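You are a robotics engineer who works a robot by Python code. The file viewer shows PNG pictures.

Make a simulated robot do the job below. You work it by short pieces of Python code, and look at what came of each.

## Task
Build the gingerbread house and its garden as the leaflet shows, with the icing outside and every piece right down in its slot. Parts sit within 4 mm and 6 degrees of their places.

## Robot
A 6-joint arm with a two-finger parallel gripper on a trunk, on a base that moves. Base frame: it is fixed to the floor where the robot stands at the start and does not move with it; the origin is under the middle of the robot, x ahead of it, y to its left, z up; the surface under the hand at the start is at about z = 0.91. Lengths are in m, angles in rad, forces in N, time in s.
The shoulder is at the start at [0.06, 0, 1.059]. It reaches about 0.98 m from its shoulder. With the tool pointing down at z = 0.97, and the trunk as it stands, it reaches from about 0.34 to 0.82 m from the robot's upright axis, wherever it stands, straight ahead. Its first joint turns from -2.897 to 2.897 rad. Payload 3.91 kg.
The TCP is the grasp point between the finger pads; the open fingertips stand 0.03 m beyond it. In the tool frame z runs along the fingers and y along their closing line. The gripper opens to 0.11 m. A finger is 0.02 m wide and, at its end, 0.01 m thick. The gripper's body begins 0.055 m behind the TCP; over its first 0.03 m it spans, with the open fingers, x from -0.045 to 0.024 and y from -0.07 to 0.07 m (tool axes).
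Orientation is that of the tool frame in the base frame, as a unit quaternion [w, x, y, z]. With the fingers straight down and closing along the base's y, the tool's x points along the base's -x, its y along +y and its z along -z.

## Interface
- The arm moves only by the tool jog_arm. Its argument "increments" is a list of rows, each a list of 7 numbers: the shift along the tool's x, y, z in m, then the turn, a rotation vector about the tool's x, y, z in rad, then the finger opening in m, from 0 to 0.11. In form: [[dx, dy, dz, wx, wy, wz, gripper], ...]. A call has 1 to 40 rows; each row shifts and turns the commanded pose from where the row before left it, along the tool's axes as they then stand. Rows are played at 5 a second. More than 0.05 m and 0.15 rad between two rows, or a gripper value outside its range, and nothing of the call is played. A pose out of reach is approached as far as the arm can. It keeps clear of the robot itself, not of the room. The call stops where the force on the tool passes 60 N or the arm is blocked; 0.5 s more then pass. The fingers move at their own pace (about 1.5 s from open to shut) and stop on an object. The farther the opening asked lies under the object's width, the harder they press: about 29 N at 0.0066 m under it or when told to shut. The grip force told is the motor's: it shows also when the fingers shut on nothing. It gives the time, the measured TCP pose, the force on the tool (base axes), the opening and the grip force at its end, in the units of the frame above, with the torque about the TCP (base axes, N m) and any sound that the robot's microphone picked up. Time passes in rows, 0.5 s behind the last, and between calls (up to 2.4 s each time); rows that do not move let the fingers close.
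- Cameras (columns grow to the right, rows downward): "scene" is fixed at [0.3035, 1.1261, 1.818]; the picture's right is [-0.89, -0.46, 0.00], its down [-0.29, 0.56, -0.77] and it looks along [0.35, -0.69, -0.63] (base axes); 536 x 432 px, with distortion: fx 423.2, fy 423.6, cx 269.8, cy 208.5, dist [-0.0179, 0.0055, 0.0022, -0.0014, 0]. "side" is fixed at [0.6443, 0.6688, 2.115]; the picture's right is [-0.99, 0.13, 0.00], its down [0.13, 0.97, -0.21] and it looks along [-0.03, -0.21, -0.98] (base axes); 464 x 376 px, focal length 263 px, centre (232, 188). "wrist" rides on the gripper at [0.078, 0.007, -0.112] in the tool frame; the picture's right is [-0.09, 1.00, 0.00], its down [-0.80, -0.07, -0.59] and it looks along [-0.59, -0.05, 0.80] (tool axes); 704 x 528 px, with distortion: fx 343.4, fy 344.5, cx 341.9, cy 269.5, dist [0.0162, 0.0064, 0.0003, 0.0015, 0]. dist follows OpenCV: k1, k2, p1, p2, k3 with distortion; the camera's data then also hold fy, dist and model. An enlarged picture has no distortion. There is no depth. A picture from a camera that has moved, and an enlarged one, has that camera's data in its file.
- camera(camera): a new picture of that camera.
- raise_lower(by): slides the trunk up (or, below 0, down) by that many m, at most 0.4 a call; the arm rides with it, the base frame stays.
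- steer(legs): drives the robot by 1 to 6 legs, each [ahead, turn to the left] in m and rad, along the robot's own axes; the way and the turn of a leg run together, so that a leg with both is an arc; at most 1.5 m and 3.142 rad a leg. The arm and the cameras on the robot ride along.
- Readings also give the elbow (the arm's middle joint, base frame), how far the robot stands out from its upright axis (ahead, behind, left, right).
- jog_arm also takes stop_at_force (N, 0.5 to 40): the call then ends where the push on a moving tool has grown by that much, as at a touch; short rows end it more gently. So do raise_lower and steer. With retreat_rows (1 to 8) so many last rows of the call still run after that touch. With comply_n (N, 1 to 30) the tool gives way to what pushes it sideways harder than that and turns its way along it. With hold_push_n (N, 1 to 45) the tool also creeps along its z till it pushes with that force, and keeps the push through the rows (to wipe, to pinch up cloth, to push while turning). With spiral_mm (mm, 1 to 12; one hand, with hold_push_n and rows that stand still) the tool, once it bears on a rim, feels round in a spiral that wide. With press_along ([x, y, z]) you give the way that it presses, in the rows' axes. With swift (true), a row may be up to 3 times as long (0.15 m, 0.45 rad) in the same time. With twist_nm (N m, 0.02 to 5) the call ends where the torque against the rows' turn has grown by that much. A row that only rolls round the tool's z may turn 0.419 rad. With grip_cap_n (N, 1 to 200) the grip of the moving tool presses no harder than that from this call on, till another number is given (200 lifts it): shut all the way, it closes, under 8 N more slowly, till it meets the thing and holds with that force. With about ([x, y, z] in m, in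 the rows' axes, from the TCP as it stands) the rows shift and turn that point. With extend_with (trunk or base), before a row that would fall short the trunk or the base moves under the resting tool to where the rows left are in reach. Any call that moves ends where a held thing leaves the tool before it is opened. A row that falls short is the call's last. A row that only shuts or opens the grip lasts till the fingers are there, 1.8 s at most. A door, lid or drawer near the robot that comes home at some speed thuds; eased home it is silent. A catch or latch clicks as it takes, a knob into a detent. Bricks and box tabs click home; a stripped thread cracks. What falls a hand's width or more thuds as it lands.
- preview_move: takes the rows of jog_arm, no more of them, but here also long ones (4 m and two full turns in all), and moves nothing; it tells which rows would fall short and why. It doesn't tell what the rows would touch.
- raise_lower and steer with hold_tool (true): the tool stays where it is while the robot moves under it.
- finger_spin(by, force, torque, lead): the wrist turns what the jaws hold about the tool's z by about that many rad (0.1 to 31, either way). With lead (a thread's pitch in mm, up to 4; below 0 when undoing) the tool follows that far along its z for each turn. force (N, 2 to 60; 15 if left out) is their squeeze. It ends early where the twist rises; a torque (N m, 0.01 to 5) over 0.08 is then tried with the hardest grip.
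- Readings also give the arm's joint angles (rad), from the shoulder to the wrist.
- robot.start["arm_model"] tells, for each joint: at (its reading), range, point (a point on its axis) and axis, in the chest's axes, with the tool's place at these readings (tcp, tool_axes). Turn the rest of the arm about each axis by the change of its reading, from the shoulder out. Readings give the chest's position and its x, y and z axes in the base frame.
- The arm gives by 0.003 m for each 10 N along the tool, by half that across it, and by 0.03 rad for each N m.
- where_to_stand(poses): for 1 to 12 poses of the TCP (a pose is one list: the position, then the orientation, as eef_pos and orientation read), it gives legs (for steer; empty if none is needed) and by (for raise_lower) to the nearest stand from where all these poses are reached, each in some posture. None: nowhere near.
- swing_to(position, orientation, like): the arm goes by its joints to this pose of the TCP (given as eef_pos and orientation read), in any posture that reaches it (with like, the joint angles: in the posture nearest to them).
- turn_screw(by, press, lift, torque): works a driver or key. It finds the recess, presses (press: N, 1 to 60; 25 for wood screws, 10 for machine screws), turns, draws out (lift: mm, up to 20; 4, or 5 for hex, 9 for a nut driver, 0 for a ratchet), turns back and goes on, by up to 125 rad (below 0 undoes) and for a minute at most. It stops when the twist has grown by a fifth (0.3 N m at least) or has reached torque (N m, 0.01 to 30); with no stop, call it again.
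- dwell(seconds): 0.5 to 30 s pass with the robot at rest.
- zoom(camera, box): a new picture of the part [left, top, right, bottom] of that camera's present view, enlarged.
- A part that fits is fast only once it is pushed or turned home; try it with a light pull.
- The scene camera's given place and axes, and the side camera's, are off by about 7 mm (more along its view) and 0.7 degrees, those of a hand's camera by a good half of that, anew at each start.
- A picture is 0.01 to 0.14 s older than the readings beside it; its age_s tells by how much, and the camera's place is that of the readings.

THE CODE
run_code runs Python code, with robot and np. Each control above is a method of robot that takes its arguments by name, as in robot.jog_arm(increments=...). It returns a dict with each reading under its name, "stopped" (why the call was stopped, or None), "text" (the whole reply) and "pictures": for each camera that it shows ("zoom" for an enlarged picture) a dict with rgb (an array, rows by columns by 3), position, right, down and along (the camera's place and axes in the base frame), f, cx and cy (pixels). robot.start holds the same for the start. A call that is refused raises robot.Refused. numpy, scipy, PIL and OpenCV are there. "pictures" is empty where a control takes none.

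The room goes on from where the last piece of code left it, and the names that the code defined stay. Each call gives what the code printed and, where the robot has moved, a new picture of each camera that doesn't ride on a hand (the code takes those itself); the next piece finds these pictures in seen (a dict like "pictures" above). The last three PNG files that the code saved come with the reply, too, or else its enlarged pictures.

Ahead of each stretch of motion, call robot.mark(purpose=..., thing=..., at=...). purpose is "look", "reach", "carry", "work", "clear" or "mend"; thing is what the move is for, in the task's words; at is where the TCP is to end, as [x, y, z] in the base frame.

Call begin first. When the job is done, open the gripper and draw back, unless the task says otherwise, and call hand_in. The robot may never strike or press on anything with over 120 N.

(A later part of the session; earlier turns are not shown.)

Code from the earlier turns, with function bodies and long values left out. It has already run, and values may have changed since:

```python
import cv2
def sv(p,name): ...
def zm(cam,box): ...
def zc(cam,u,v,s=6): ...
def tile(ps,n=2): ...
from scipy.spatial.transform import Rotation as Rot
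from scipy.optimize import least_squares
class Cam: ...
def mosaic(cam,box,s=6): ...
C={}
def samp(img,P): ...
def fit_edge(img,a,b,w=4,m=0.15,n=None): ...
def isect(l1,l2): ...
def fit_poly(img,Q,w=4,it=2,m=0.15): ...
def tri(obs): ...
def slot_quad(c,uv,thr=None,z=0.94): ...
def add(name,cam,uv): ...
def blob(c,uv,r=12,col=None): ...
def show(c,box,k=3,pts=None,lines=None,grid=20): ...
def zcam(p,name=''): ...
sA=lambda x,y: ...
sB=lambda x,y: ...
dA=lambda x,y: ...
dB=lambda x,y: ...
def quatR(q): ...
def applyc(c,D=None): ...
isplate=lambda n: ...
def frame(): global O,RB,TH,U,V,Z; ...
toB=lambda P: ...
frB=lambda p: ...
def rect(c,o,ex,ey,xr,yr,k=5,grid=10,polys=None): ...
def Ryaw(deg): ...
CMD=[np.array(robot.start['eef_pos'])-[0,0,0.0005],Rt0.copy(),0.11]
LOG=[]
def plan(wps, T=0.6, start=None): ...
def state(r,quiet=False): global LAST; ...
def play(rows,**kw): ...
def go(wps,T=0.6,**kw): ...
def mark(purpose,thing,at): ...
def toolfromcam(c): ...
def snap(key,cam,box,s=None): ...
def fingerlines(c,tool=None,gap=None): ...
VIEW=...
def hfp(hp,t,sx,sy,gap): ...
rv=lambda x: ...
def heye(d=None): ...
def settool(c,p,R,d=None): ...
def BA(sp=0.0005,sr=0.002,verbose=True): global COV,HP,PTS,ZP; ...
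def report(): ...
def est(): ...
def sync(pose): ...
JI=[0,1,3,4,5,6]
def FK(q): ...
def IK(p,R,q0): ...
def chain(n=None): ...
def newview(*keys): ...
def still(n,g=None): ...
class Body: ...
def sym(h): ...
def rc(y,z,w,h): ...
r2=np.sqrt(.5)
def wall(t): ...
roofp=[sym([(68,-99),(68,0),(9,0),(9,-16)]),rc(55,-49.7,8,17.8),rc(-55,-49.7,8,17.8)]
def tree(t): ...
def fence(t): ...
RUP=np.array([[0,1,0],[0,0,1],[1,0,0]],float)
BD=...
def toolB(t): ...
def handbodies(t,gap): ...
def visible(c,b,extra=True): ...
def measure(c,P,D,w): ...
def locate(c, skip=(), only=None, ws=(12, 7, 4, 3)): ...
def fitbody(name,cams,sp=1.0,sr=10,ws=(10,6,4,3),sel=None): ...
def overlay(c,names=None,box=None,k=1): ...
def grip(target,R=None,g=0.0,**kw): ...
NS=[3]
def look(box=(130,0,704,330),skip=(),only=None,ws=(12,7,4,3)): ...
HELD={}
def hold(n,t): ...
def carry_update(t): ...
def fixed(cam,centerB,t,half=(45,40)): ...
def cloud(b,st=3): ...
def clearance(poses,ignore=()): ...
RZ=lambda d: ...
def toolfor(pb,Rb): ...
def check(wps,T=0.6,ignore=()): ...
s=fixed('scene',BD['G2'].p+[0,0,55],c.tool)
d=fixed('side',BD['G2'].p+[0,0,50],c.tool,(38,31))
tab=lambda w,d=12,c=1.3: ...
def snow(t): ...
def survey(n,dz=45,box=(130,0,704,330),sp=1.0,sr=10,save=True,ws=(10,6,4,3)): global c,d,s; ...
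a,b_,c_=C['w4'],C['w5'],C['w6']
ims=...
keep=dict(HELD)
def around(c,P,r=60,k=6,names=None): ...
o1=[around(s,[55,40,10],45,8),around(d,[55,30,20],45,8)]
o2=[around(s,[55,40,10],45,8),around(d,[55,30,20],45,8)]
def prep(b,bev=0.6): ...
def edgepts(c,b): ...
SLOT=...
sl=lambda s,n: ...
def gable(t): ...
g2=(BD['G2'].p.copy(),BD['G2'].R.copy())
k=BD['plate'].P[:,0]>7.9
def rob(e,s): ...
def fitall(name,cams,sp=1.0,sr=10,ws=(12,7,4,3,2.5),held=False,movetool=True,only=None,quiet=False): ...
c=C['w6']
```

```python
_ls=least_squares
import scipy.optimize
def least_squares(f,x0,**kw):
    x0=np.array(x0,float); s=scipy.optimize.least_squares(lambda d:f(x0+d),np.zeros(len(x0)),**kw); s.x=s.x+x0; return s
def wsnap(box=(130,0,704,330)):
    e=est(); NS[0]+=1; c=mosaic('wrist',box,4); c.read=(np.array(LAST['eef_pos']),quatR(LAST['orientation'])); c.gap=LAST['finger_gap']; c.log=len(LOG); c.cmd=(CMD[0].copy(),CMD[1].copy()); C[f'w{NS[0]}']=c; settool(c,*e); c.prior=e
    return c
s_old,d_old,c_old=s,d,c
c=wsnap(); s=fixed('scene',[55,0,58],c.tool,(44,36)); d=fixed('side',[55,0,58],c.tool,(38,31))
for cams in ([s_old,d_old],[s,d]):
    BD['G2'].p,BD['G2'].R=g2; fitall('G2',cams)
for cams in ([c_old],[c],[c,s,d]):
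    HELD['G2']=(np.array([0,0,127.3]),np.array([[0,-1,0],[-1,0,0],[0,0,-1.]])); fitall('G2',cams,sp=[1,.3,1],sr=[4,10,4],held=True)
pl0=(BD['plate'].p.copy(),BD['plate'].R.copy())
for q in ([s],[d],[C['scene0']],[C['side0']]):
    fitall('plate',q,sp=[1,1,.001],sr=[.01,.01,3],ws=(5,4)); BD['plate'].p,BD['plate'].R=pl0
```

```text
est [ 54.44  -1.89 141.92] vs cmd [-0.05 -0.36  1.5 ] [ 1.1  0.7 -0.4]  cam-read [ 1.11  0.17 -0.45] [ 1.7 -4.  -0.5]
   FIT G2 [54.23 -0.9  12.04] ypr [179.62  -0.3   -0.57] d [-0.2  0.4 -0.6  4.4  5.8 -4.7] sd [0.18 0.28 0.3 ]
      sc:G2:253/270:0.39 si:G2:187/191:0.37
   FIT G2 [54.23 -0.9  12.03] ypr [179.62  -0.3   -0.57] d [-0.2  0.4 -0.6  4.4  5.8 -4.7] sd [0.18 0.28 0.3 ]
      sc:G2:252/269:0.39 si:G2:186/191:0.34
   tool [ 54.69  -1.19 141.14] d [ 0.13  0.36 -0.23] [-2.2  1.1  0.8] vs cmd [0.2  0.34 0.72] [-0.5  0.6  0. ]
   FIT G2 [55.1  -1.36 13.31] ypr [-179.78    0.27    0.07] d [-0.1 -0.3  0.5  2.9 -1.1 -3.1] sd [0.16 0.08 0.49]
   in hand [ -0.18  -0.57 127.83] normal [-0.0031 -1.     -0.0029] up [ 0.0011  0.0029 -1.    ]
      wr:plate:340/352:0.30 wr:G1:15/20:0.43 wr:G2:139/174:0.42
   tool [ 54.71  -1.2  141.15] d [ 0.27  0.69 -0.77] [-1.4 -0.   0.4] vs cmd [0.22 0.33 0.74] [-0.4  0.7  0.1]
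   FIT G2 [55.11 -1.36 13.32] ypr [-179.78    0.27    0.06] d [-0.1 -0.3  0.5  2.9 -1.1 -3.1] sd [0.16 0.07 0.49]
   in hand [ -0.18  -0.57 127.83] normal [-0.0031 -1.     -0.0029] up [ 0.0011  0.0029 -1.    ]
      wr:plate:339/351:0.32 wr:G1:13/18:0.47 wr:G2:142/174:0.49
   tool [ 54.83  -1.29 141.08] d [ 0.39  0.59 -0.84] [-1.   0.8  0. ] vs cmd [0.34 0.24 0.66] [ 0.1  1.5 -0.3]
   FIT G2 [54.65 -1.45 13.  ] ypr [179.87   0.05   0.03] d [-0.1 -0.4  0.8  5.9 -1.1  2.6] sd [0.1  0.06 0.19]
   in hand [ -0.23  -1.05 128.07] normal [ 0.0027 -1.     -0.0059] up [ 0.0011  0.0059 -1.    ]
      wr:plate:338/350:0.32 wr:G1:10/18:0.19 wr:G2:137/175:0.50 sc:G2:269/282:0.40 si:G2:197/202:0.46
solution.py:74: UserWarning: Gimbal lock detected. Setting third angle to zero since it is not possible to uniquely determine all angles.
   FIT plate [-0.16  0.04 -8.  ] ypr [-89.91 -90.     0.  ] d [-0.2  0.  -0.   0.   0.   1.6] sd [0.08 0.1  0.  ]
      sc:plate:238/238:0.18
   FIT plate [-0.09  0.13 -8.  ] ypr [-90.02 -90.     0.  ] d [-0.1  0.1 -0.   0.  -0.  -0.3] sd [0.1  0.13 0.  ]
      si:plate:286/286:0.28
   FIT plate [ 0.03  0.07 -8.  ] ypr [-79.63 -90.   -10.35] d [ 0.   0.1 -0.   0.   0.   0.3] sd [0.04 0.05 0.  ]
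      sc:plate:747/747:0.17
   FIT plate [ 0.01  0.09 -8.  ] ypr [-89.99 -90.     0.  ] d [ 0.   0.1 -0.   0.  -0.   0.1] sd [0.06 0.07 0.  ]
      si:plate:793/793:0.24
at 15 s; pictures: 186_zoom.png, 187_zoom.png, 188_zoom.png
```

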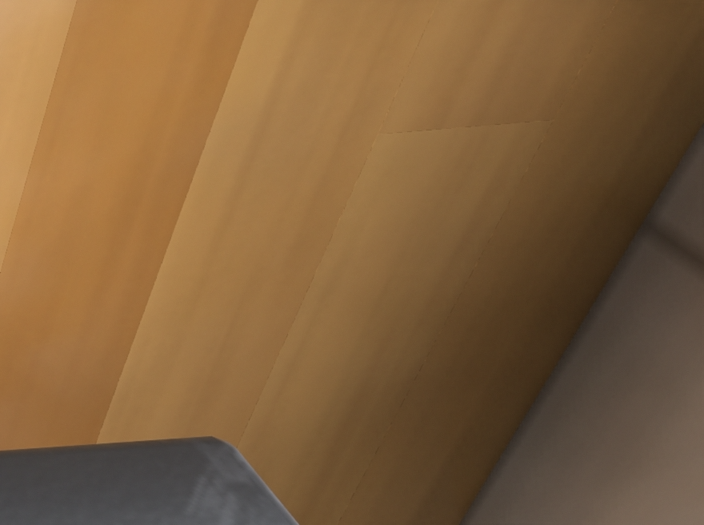

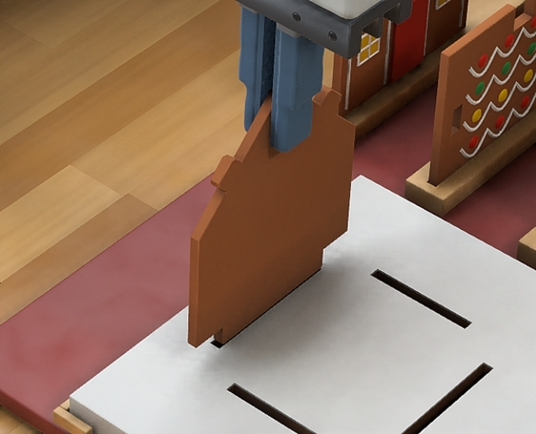

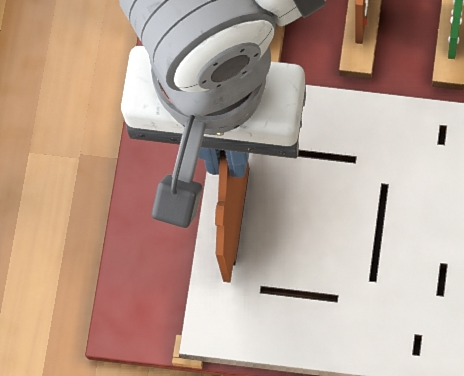

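```python
_edgepts=edgepts
def edgepts(c,b):
    P,D,W=_edgepts(c,b)
    if b is not BD['plate'] and b.lo[1]>-20:
        k=P[:,2]>-9; P,D,W=P[k],D[k],W[k]
    return P,D,W
for cams in ([s,d],):
    BD['G2'].p,BD['G2'].R=g2; fitall('G2',cams)
for cams in ([c,s,d],[c]):
    HELD['G2']=(np.array([0,0,127.3]),np.array([[0,-1,0],[-1,0,0],[0,0,-1.]])); fitall('G2',cams,sp=[1,.3,1],sr=[4,10,4],held=True)
sv(tile([around(s,[55,40,10],45,8),around(d,[55,30,20],45,8),around(s,[55,-50,20],45,8),around(c,[55,55,30],60,6)]),'a.png')
```

```text
FIT G2 [54.76 -1.57 12.66] ypr [179.65   0.09  -0.08] d [ 0.3 -0.3  0.1 -4.2 -0.9 -4.2] sd [0.22 0.3  0.31]
      sc:G2:237/246:0.42 si:G2:165/171:0.29
   tool [ 54.85  -1.3  141.07] d [ 0.41  0.59 -0.85] [-0.9  1.   0. ] vs cmd [0.37 0.23 0.65] [ 0.2  1.7 -0.3]
   FIT G2 [54.88 -1.44 12.96] ypr [-179.97    0.12    0.01] d [-0.1 -0.3  0.8  4.6 -0.9 -0.2] sd [0.11 0.06 0.23]
   in hand [ -0.22  -0.82 128.11] normal [-0.0002 -1.     -0.0046] up [ 0.0009  0.0046 -1.    ]
      wr:plate:338/350:0.32 wr:G1:10/18:0.19 wr:G2:141/173:0.43 sc:G2:226/243:0.63 si:G2:165/171:0.34
   tool [ 54.71  -1.2  141.15] d [ 0.27  0.69 -0.77] [-1.4 -0.   0.4] vs cmd [0.22 0.33 0.74] [-0.4  0.7  0.1]
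   FIT G2 [55.1  -1.35 13.45] ypr [-179.79    0.26    0.06] d [-0.  -0.3  0.4  3.  -1.2 -2.9] sd [0.16 0.08 0.55]
   in hand [ -0.17  -0.58 127.7 ] normal [-0.0029 -1.     -0.003 ] up [ 0.0012  0.003  -1.    ]
      wr:plate:339/351:0.31 wr:G1:13/18:0.48 wr:G2:140/173:0.47
at 15 s; pictures: a.png
```

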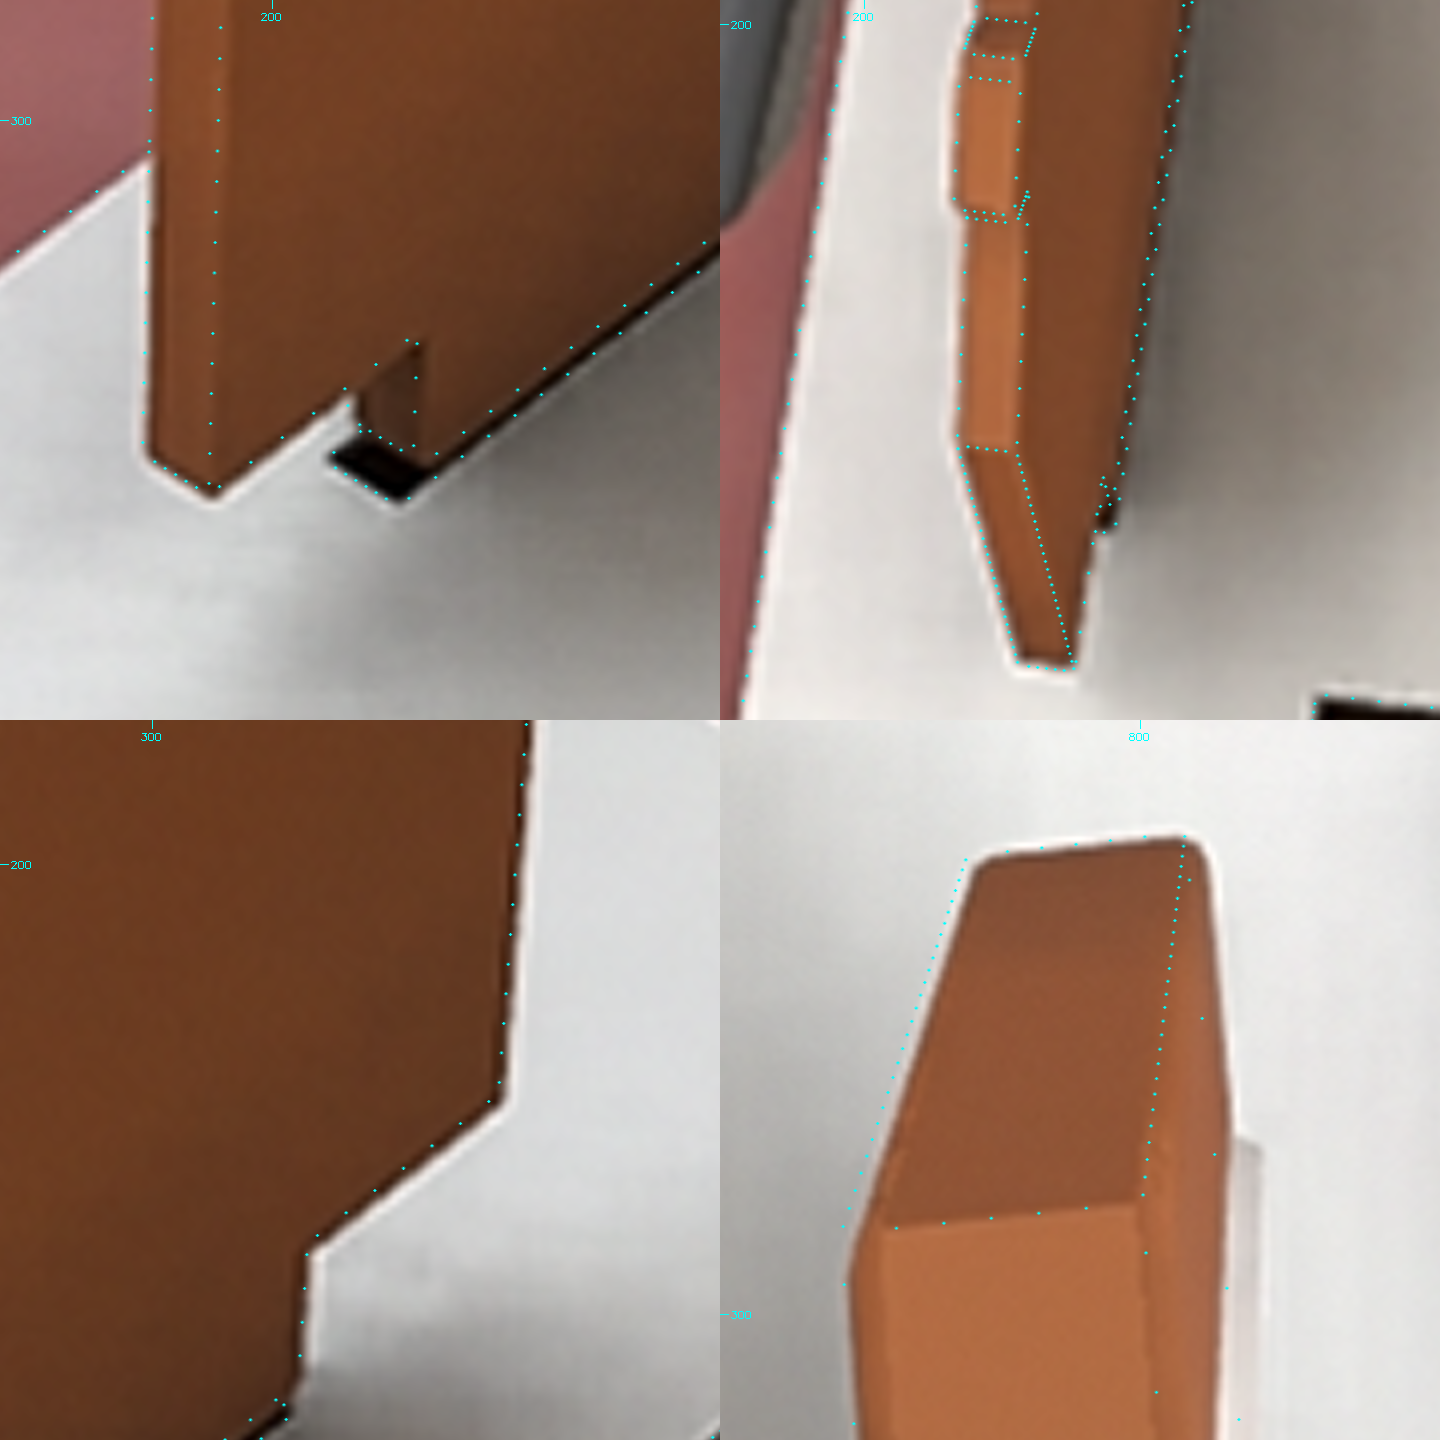

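```python
def hist(last=99):
    ch=chain()
    for k,cc in list(C.items())[-last:]:
        if k[0]=='w' and hasattr(cc,'log'):
            n=cc.log; r=LOG[n-1][2]; qr=np.array(r['joint angles'])[JI]; qc=IK(*ch[n-1],qr); qa=IK(*cc.tool,qr); qp=IK(*ch[n-2],qr) if n>1 else qc
            print(k,n,'err',((cc.tool[0]-ch[n-1][0])@RB*1000).round(2),(Rot.from_matrix(cc.tool[1]@ch[n-1][1].T).as_rotvec()@RB*1000).round(1),'dq',((qa-qc)*1000).round(1),'moved',((qc-qp)*1000).round(0))
C['w1'].log=1;C['w2'].log=2;C['w3'].log=3
hist()
```

```text
w1 1 err [ 0.96 -1.43  1.53] [ 3.2  1.8 -2.9] dq [ 3.5  2.6 -8.5  3.4  7.4 -1.5] moved [0. 0. 0. 0. 0. 0.]
w2 2 err [-1.5  -0.29  0.47] [ 2.3  3.1 -1.5] dq [ 1.1 -2.8  3.5  2.7  2.2 -0.6] moved [  -1.   31.   87.   -3. -119.   -2.]
w3 3 err [-1.33  0.02 -0.28] [-0.6  0.2  1.3] dq [-0.4 -3.2  6.2 -0.6 -2.8 -0.7] moved [ 4.  4. -7.  3.  5. -2.]
w4 4 err [-1.03 -0.25 -0.67] [1.5 4.2 1.5] dq [ 0.9 -0.1  2.   2.   2.1 -3. ] moved [ 0.  2. -4.  1.  1.  1.]
w5 5 err [0.69 1.99 1.53] [-1.2  1.3 -0.4] dq [ -1.8   7.2 -17.4  -0.2  11.9   2.2] moved [-567.  168. -361.   -5.  193. 3708.]
w6 6 err [-0.19  0.83  1.27] [-2.3 -3.9 -0.7] dq [-2.4 -0.5 -2.6 -4.3  1.3  4. ] moved [  3. -13.  38.   4. -30.  -5.]
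w7 6 err [-0.17  0.82  1.28] [-2.1 -3.8 -0.7] dq [-2.3 -0.4 -2.7 -4.1  1.3  3.8] moved [  3. -13.  38.   4. -30.  -5.]
at 15 s; pictures: none, as the robot has not moved
```

```python
import warnings; warnings.filterwarnings('ignore')
HELD['G2']=(np.array([0,0,127.3]),np.array([[0,-1,0],[-1,0,0],[0,0,-1.]])); fitall('G2',[c,s,d],sp=[1,.3,1],sr=[4,10,4],held=True,quiet=True); sync(c.tool)
def view3(name='a.png'):
    sv(np.vstack([cv2.resize(overlay(c),(1200,int(1200*c.img.shape[0]/c.img.shape[1])),interpolation=cv2.INTER_AREA),tile([overlay(s,k=600/s.img.shape[1]+1e-6),overlay(d,k=600/d.img.shape[1]+1e-6)])]),name)
def survey(n,dz=45,box=(100,0,600,330),sp=(1,.3,1),sr=(4,10,4),ws=(12,7,4,3,2.5)):
    global c,s,d
    c=wsnap(box); carry_update(c.tool); ce=BD[n].w([0,0,dz])
    s=fixed('scene',ce,c.tool,(44,36)); d=fixed('side',ce,c.tool,(38,31))
    if n in HELD:
        fitall(None,[c],ws=(14,8,4),quiet=True); fitall(n,[c,s,d],sp=sp,sr=sr,held=True,ws=ws)
    else: fitall(n,[c,s,d],sp=0.5,sr=10,ws=ws)
    sync(c.tool); view3()
def rel(du,dv,dz): return CMD[0]+RB@np.array([du,dv,dz])/1000
def insert(du,dv,dz,F=4,v=0.012):
    return go([(rel(du,dv,0),None,None,0.008),(rel(du,dv,-dz),None,None,v)],T=0.1,stop_at_force=F)
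r=insert(0.05,1.3,14.0); print(r['text'])
survey('G2')
```

```text
t 16.4 B [ 54.27  -1.46 141.55] err [-0.64 -1.46 14.48] rot mrad [-1.2 -0.5  0.2] F [-0.   0.5  0.8] M [-0.08 -0.   -0.02] gap 0.0049 29.1 stopped stopped in row 4: the force on the tool changed by as much as was asked; the commanded pose now lies on the row's line, as far along as the tool got
    {"joints allow a turn about the tool's z of": [0.698, -5.236], 'stopped in row 4': "the force on the tool changed by as much as was asked; the commanded pose now lies on the row's line, as far along as the tool got"}
time_s: 16.4
eef_pos: [0.6848, 0.2578, 1.083]
orientation: [0.003, 0.79, 0.613, 0.002]
ft_force: [0.1, 0.5, 0.8]
wrist_torque: [-0.08, 0.02, -0.02]
finger_gap: 0.0049
grip_force: 29.1
joint angles: [-0.393, 0.766, 0.0, 0.998, -0.005, 1.372, 2.217]
elbow: [0.3406, 0.1176, 1.3249]
joints allow a turn about the tool's z of: [0.698, -5.236]
trunk travel left (down, up): [-0.485, 0.125]
robot x, y, heading: [0.0018, 0.0016, 0.001]
stands out: [0.745, 0.26, 0.359, 0.263]
chest position: [0.0015, 0.0003, 1.0581]
chest axes: [[1.0, 0.0, -0.0002], [0.0, 1.0, -0.0001], [0.0002, 0.0001, 1.0]]
stopped in row 4: the force on the tool changed by as much as was asked; the commanded pose now lies on the row's line, as far along as the tool got
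   est [ 55.01  -0.8  141.04] vs cmd [ 0.75  0.66 -0.51] [ 0.  -0.3 -0.1]  cam-read [ 1.49  1.33 -1.01] [ 0.  -0.7 -0.2]
   tool [ 54.9   -1.   140.85] d [-0.11 -0.2  -0.19] [-0.9  0.6  0.3] vs cmd [ 0.64  0.47 -0.7 ] [-0.9  0.2  0.2]
   FIT G2 [54.65 -1.41 12.81] ypr [179.86   0.03   0.13] d [-0.  -0.1 -0.1  1.9 -0.   3.4] sd [0.11 0.06 0.2 ]
   in hand [ -0.23  -1.14 128.03] normal [ 0.0032 -1.     -0.0065] up [ 0.0009  0.0065 -1.    ]
      wr:plate:385/395:0.35 wr:G1:10/12:0.46 wr:G2:132/176:0.55 sc:G2:235/250:0.54 si:G2:168/171:0.35
at 16 s; pictures: scene, side, a.png
```

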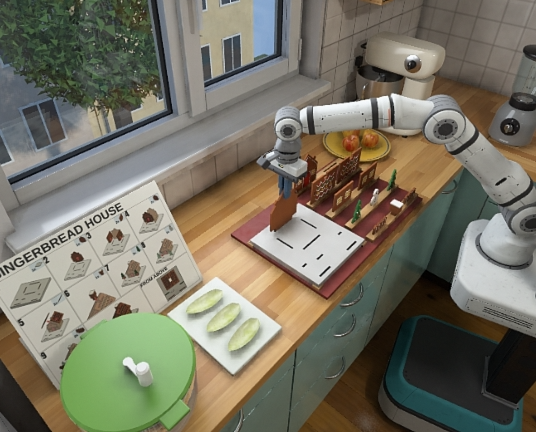

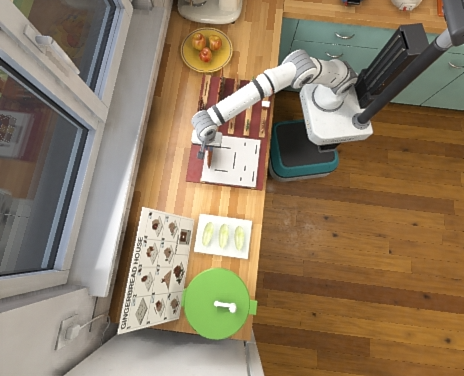

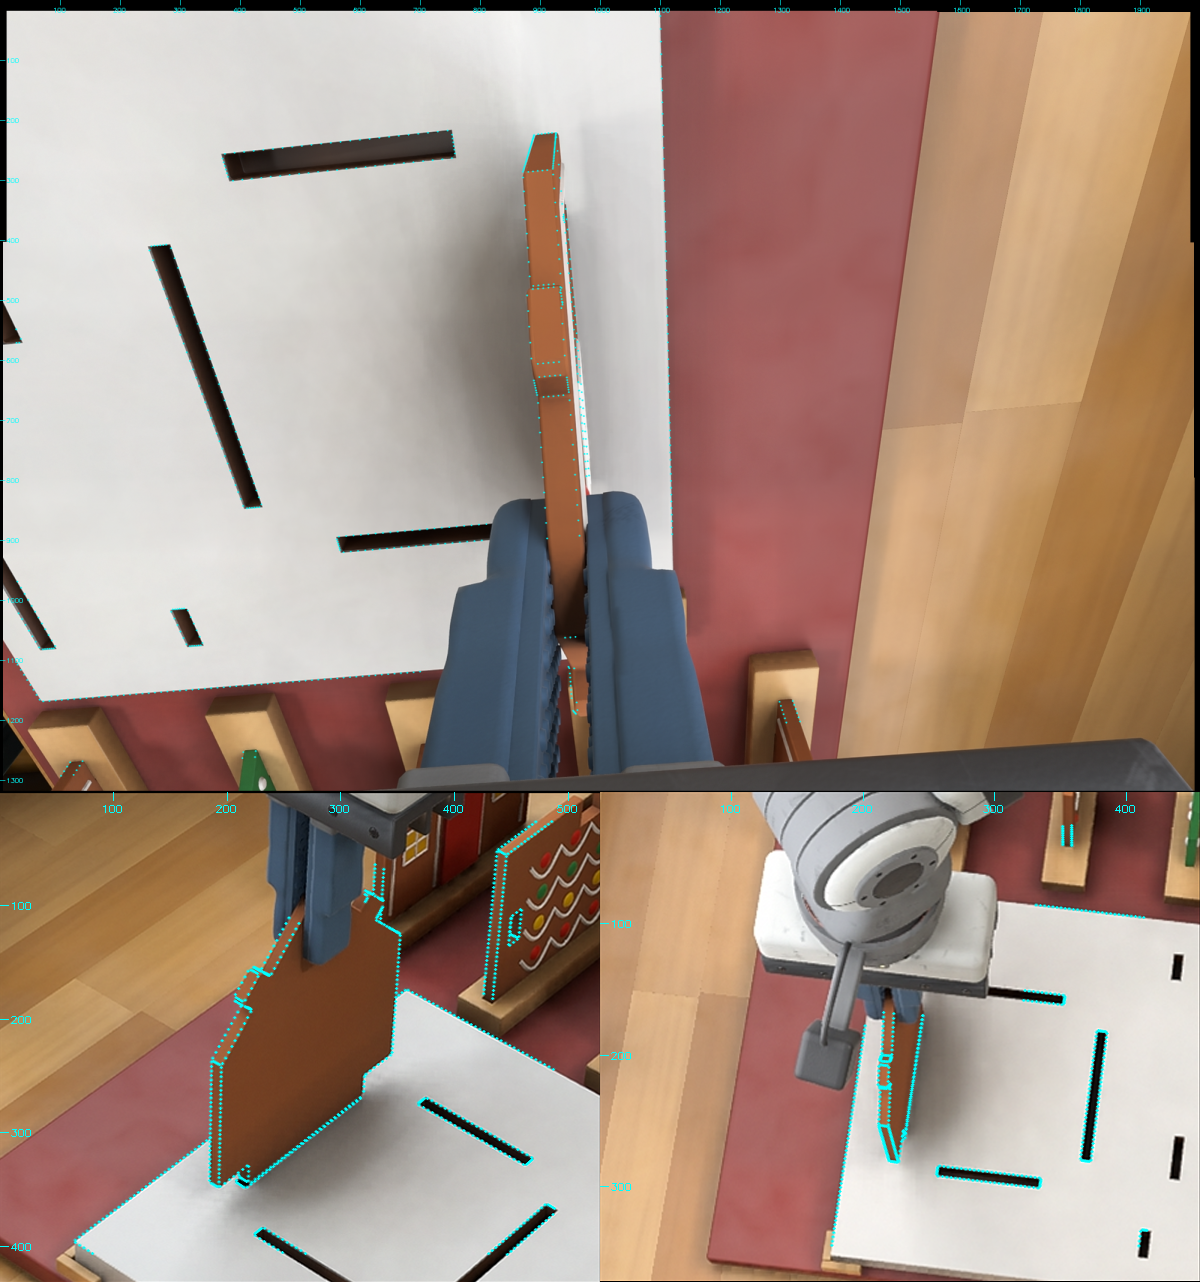

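```python
rows,_=plan([(rel(0.25,1.0,-0.2),None,None,0.004)],T=0.1)
r=play(rows+still(2))
survey('G2')
```

```text
t 17.2 B [ 54.39   1.25 140.35] err [-0.76  1.25 -0.3 ] rot mrad [ 0.9 -0.2 -0.2] F [-1.2 -0.5 -0.4] M [-0.02  0.01 -0.03] gap 0.0049 28.8 stopped None
    {'mean force': [-0.22, 0.3, -0.44], "joints allow a turn about the tool's z of": [0.698, -5.236]}
   est [ 54.9    0.66 141.1 ] vs cmd [-0.25  0.66  0.45] [ 0.8 -0.4 -0.6]  cam-read [ 1.02 -1.19  1.52] [-0.3 -0.4 -0.8]
   tool [ 55.11   0.71 140.32] d [ 0.21  0.05 -0.78] [-1.   1.4  0.2] vs cmd [-0.04  0.71 -0.33] [-0.2  1.  -0.4]
   FIT G2 [54.67  0.36 12.23] ypr [179.78  -0.05   0.1 ] d [ 0.  -0.   0.1  0.3  0.8  1.1] sd [0.11 0.06 0.2 ]
   in hand [ -0.14  -1.21 128.09] normal [ 0.0042 -1.     -0.0068] up [ 0.0001  0.0068 -1.    ]
      wr:plate:385/397:0.38 wr:G1:11/14:0.52 wr:G2:126/174:0.48 sc:G2:233/248:0.48 si:G2:165/171:0.35
at 17 s; pictures: scene, side, a.png
```

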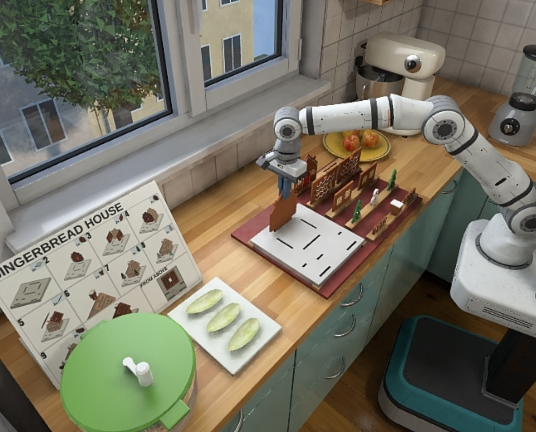

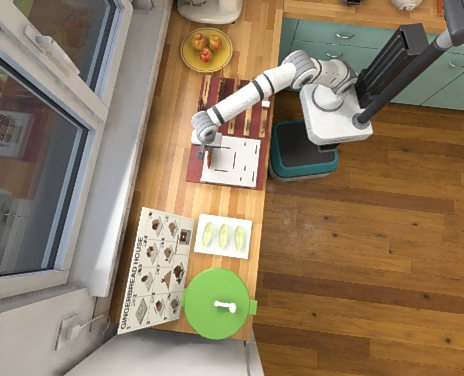

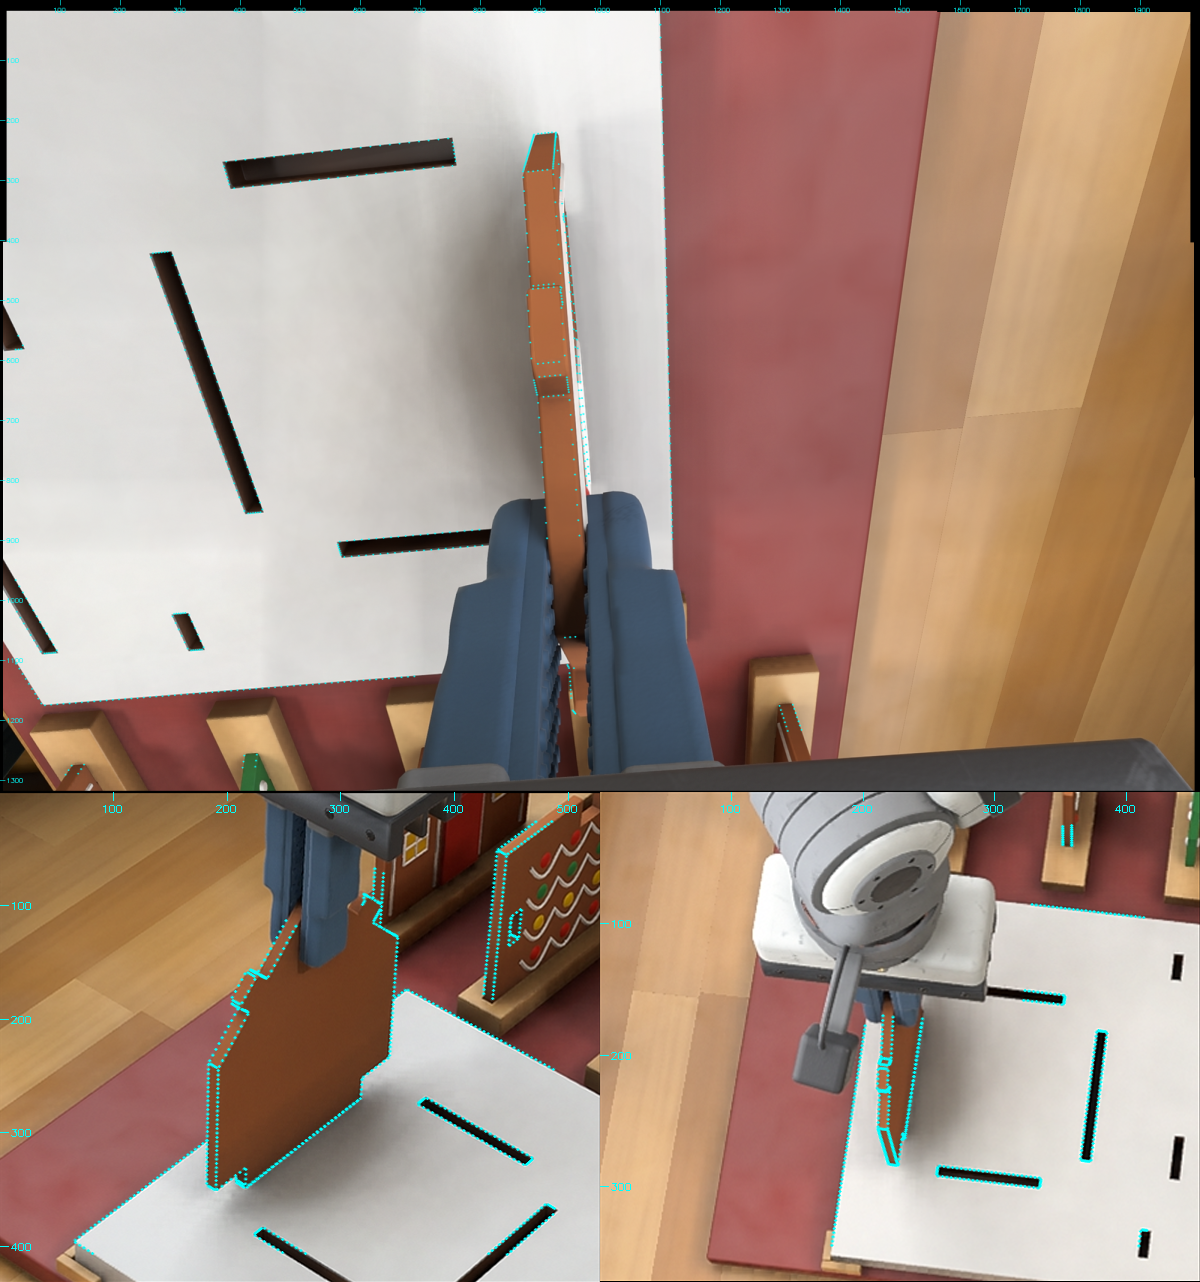

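```python
r=go([(rel(0,-0.3,-14.5),None,None,0.015)],T=0.1,stop_at_force=7)
survey('G2')
```

```text
t 19.2 B [ 55.51   1.33 129.15] err [0.4  0.93 3.32] rot mrad [2.4 0.4 0.2] F [-0.4  0.3  1.7] M [-0.    0.02 -0.01] gap 0.0049 28.7 stopped stopped in row 6: the force on the tool changed by as much as was asked; the commanded pose now lies on the row's line, as far along as the tool got
    {"joints allow a turn about the tool's z of": [0.698, -5.236], 'stopped in row 6': "the force on the tool changed by as much as was asked; the commanded pose now lies on the row's line, as far along as the tool got"}
   est [ 55.6    1.08 128.31] vs cmd [ 0.09 -0.25 -0.83] [ 1.  -1.5 -0.7]  cam-read [ 0.18 -0.5  -1.67] [ 2.  -3.  -1.4]
   tool [ 55.46   1.04 128.87] d [-0.14 -0.04  0.56] [-2.1  2.2  0.3] vs cmd [-0.05 -0.29 -0.27] [-1.1  0.7 -0.3]
   FIT G2 [54.65  0.96  0.98] ypr [179.71  -0.21  -0.02] d [ 0.  -0.  -0.2  1.7  0.8  1.1] sd [0.11 0.06 0.19]
   in hand [ -0.02  -1.44 127.89] normal [ 0.0053 -0.9999 -0.0085] up [-0.0008  0.0085 -1.    ]
      wr:plate:360/368:0.30 wr:G2:132/173:0.51 sc:G2:243/247:0.42 si:G2:165/167:0.36
at 19 s; pictures: scene, side, a.png
```

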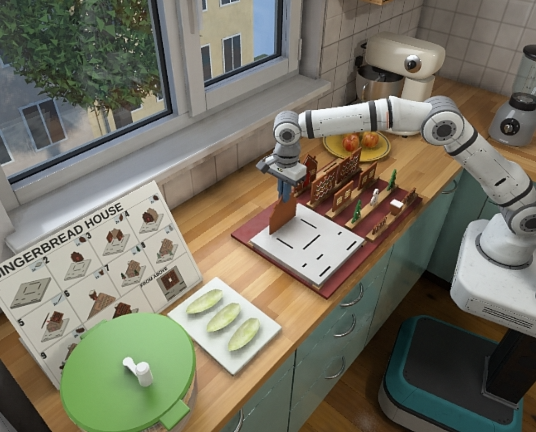

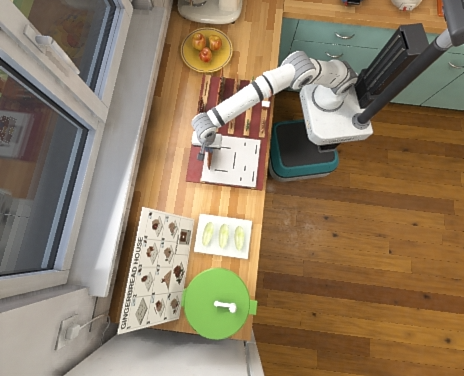

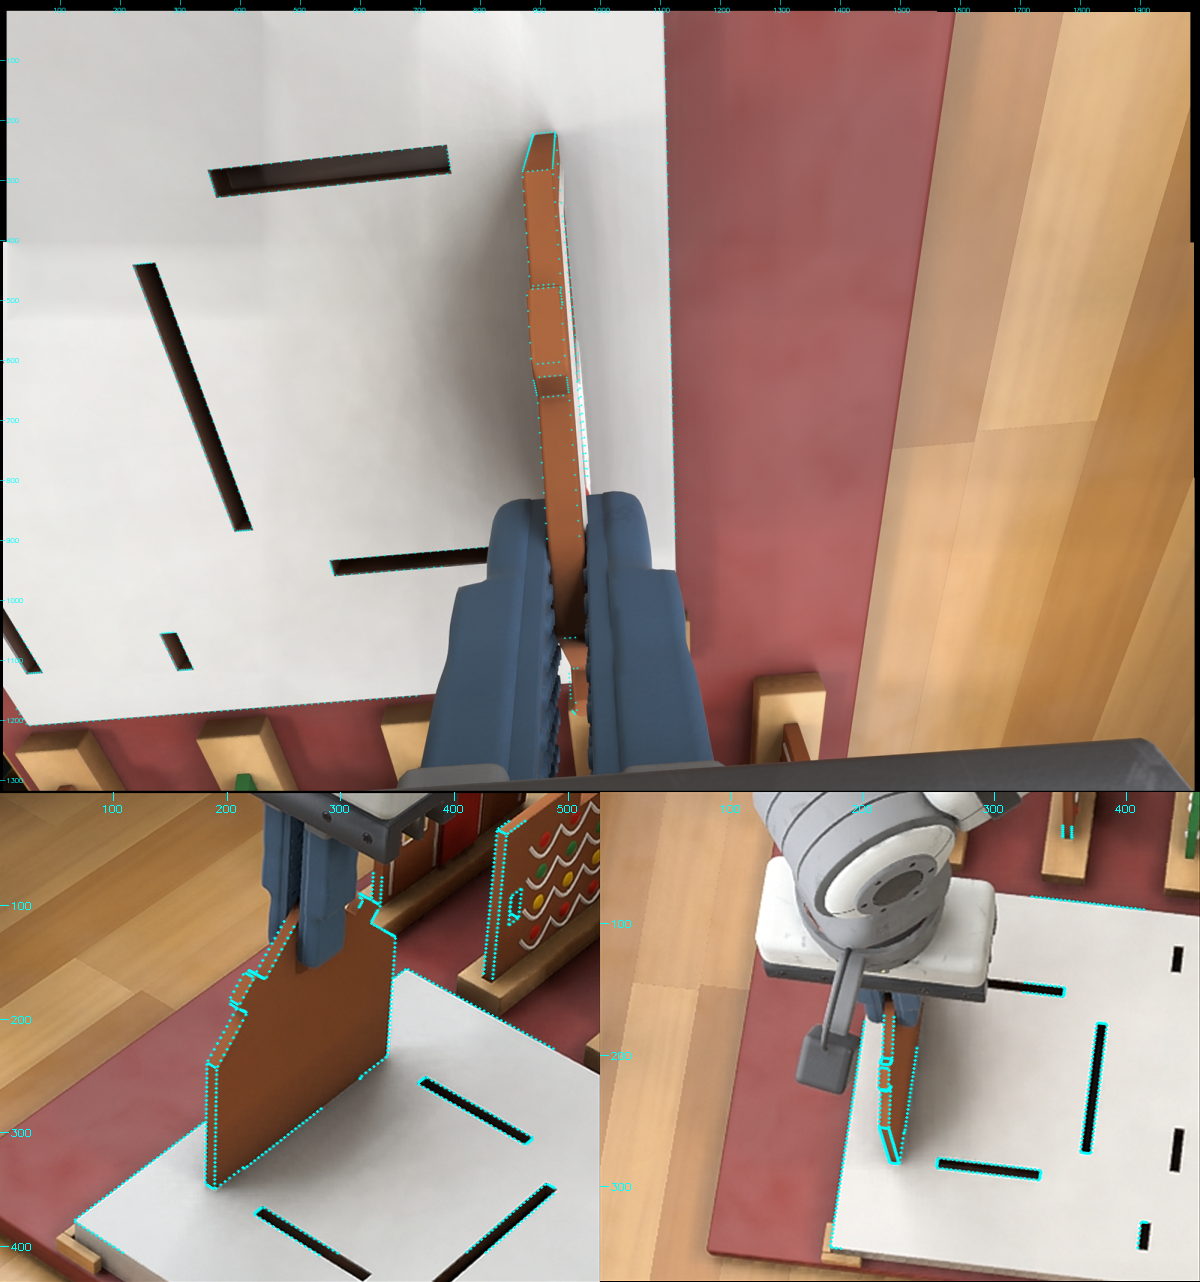

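```python
z=zcam(zc('wrist',235,73),'wrist'); settool(z,*c.tool)
L=[]
for dz in (0,-11,-13):
    Q=z.proj(frB([[x,y,dz] for x,y in rc(*SLOT['sideL'])])); L+=[q for q in Q]
sv(np.vstack([show(z,[0,130,700,400],2,L,grid=0),tile([around(s,[55,50,5],35,10,[]),around(s,[55,-45,5],35,10,[])]),tile([around(C['scene0'],[130,-160,0],35,10,[]),around(C['scene0'],[-20,-165,0],35,10,[])])]),'a.png')
```

```text
at 19 s; pictures: a.png
```

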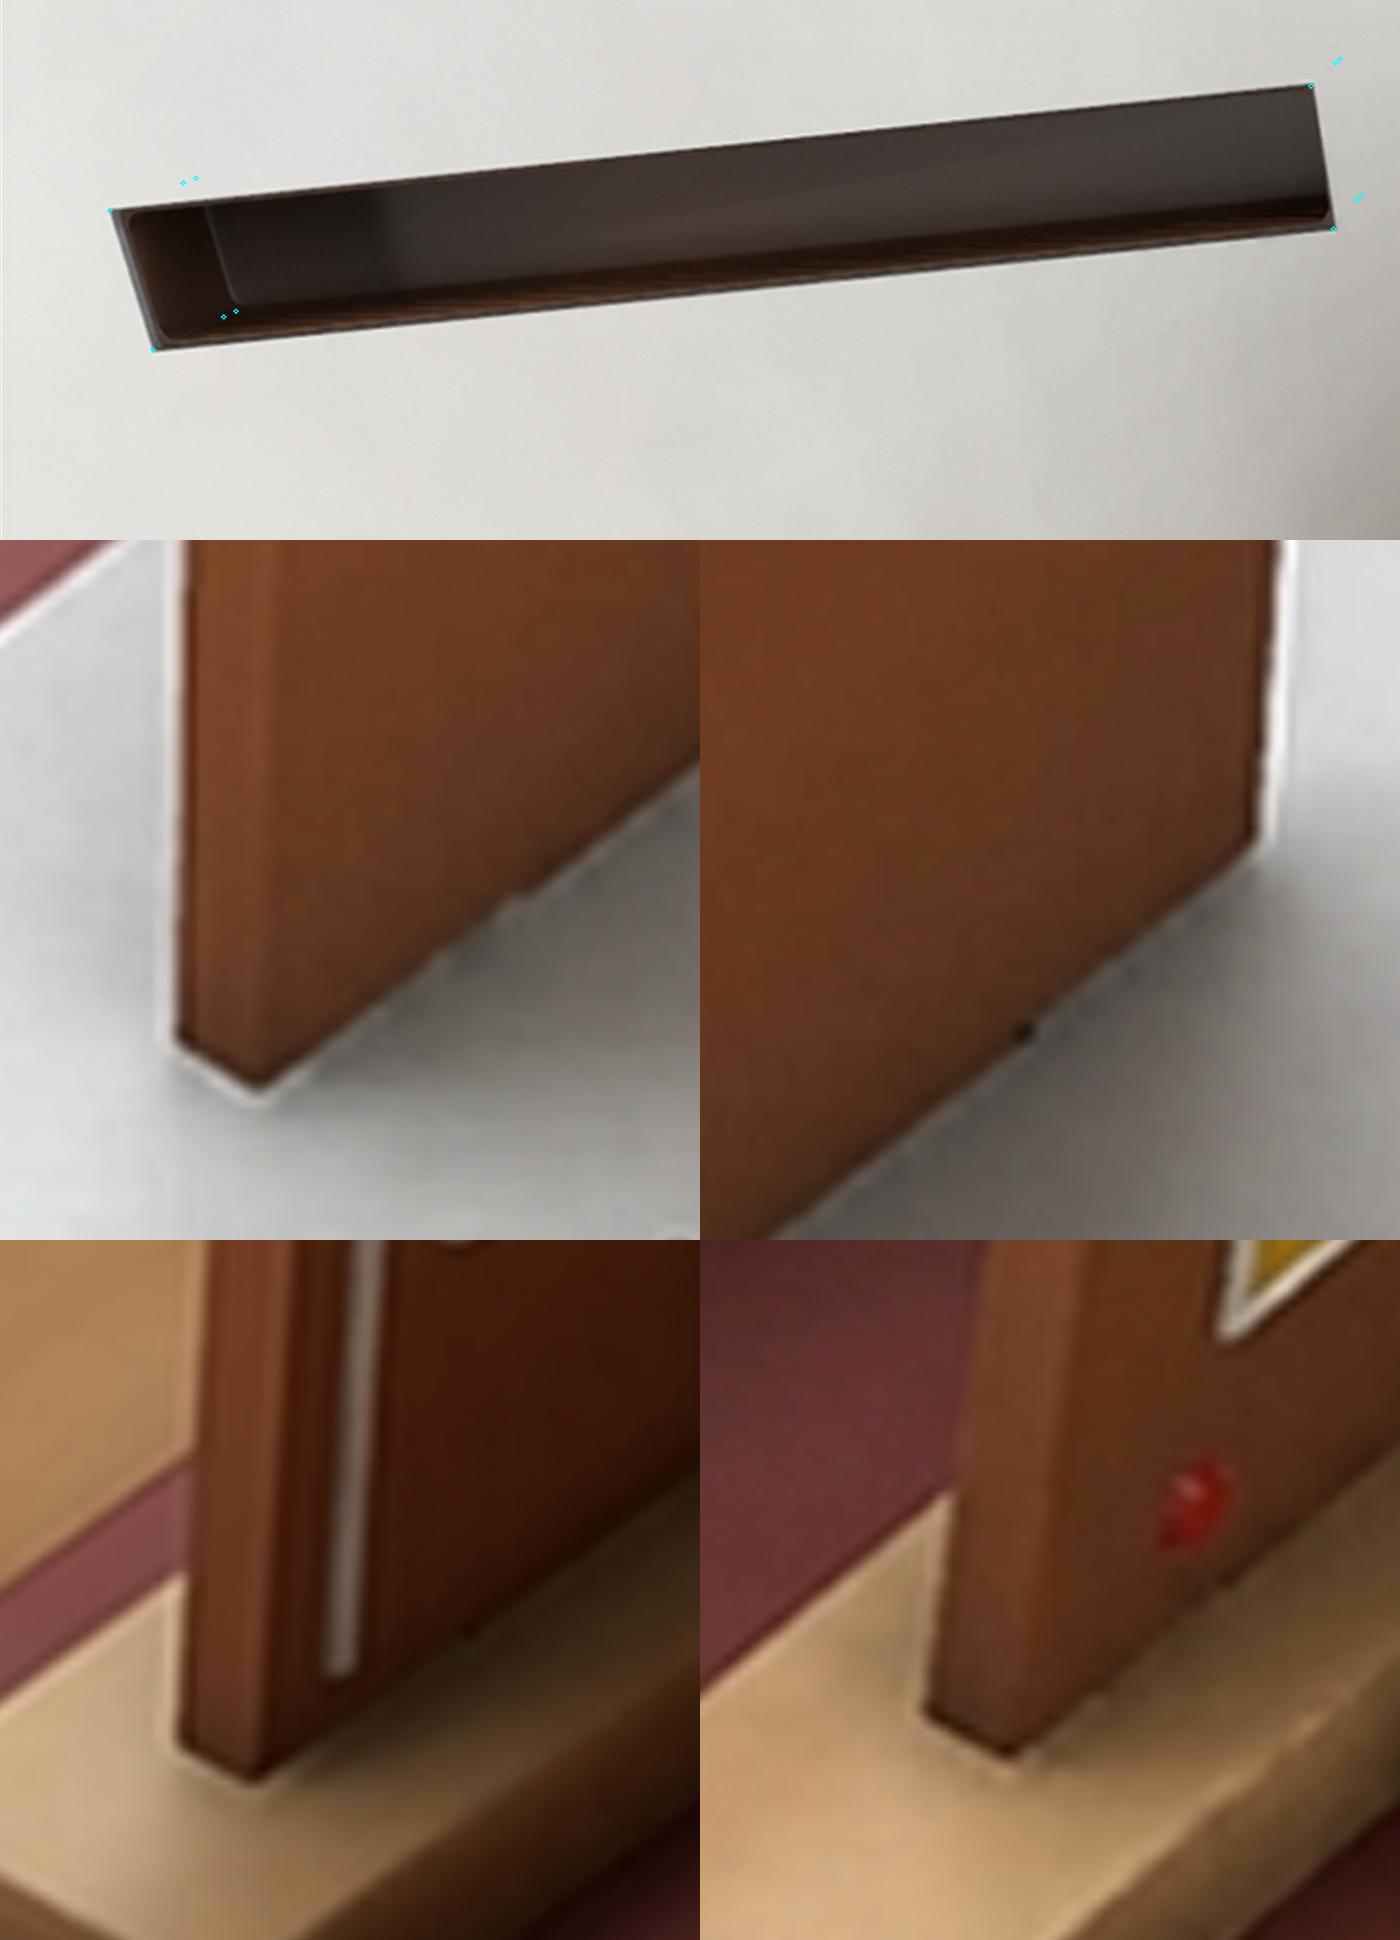

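```python
def release(thing,g=0.026,up=40):
    mark('clear',thing,rel(0,0,up)); HELD.clear(); return play(still(1,g))
release('back gable wall')
tg=[-20,-208.1,68.5]
wps=[(rel(0,0,60),None,0.026,0.12),(frB([10,-100,175]),Ryaw(-90),None,0.2),(frB([-20,-208.1,135]),None,None,0.2),(frB([-20,-208.1,90]),None,None,0.12),(frB(tg),None,0.018,0.06)]
rows=check(wps)
mark('reach','right side wall',frB(tg)); play(rows)
def pre(n,box=(100,0,704,330)):
    global c
    c=wsnap(box); fitall(None,[c],ws=(14,8,4,3,2.5)); sync(c.tool); sv(overlay(c,k=0.5),'a.png')
pre('W1')
def placed(n,dz=45,ws=(12,7,4,3)):
    global s,d
    ce=BD[n].w([0,0,dz]); s=fixed('scene',ce,c.tool,(44,36)); d=fixed('side',ce,c.tool,(38,31)); fitall(n,[s,d],sp=0.5,sr=30,ws=ws); sv(tile([overlay(s,k=600/s.img.shape[1]+1e-6),overlay(d,k=600/d.img.shape[1]+1e-6)]),'b.png')
placed('G2',60,ws=(24,16,10,6,4))
```

```text
t 20.0 B [ 55.8    1.41 128.65] err [ 0.34  0.37 -0.23] rot mrad [ 1.1 -0.7  0.3] F [ 0.1 -1.1  0.4] M [ 0.   -0.01 -0.02] gap 0.0263 0.0 stopped None
    {'mean force': [0.03, -0.11, 0.26], "joints allow a turn about the tool's z of": [0.698, -5.236]}
15 rows; clear: /9G2 /9G2 /10G2 /17G2 /33G2 /47G2 /- /55R1 /51R1 /34W1 /17W1 /8W1 /7W1 /6W1 /5W1
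every row is in reach
t 23.4 B [ -18.68 -208.54   68.65] err [ 1.32 -0.44  0.15] rot mrad [ 1.6 -1.2  2.2] F [-1.   0.3 -0.1] M [-0.02 -0.    0.08] gap 0.0181 0.1 stopped None
    {"joints allow a turn about the tool's z of": [1.047, -4.887]}
   est [ -18.69 -208.65   69.1 ] vs cmd [ 1.31 -0.55  0.6 ] [ 1.4 -0.7  1.6]  cam-read [-0.01 -0.21  0.9 ] [-0.4  1.  -1.1]
   tool [ -18.98 -209.07   68.67] d [-0.29 -0.43 -0.43] [-1.3  1.1  1.2] vs cmd [ 1.02 -0.97  0.17] [0.1 0.4 2.8]
      wr:G1:24/30:1.09 wr:R1:162/227:1.43 wr:W1:90/141:0.96 wr:T1:57/156:0.60 wr:S:42/52:1.25
   FIT G2 [54.85  0.61  0.41] ypr [179.73  -0.22  -0.04] d [ 0.2 -0.4 -0.6  0.4  0.2  0.4] sd [0.17 0.24 0.21]
      sc:G2:293/298:0.43 si:G2:317/321:0.37
at 23 s; pictures: scene, side, a.png, b.png
```

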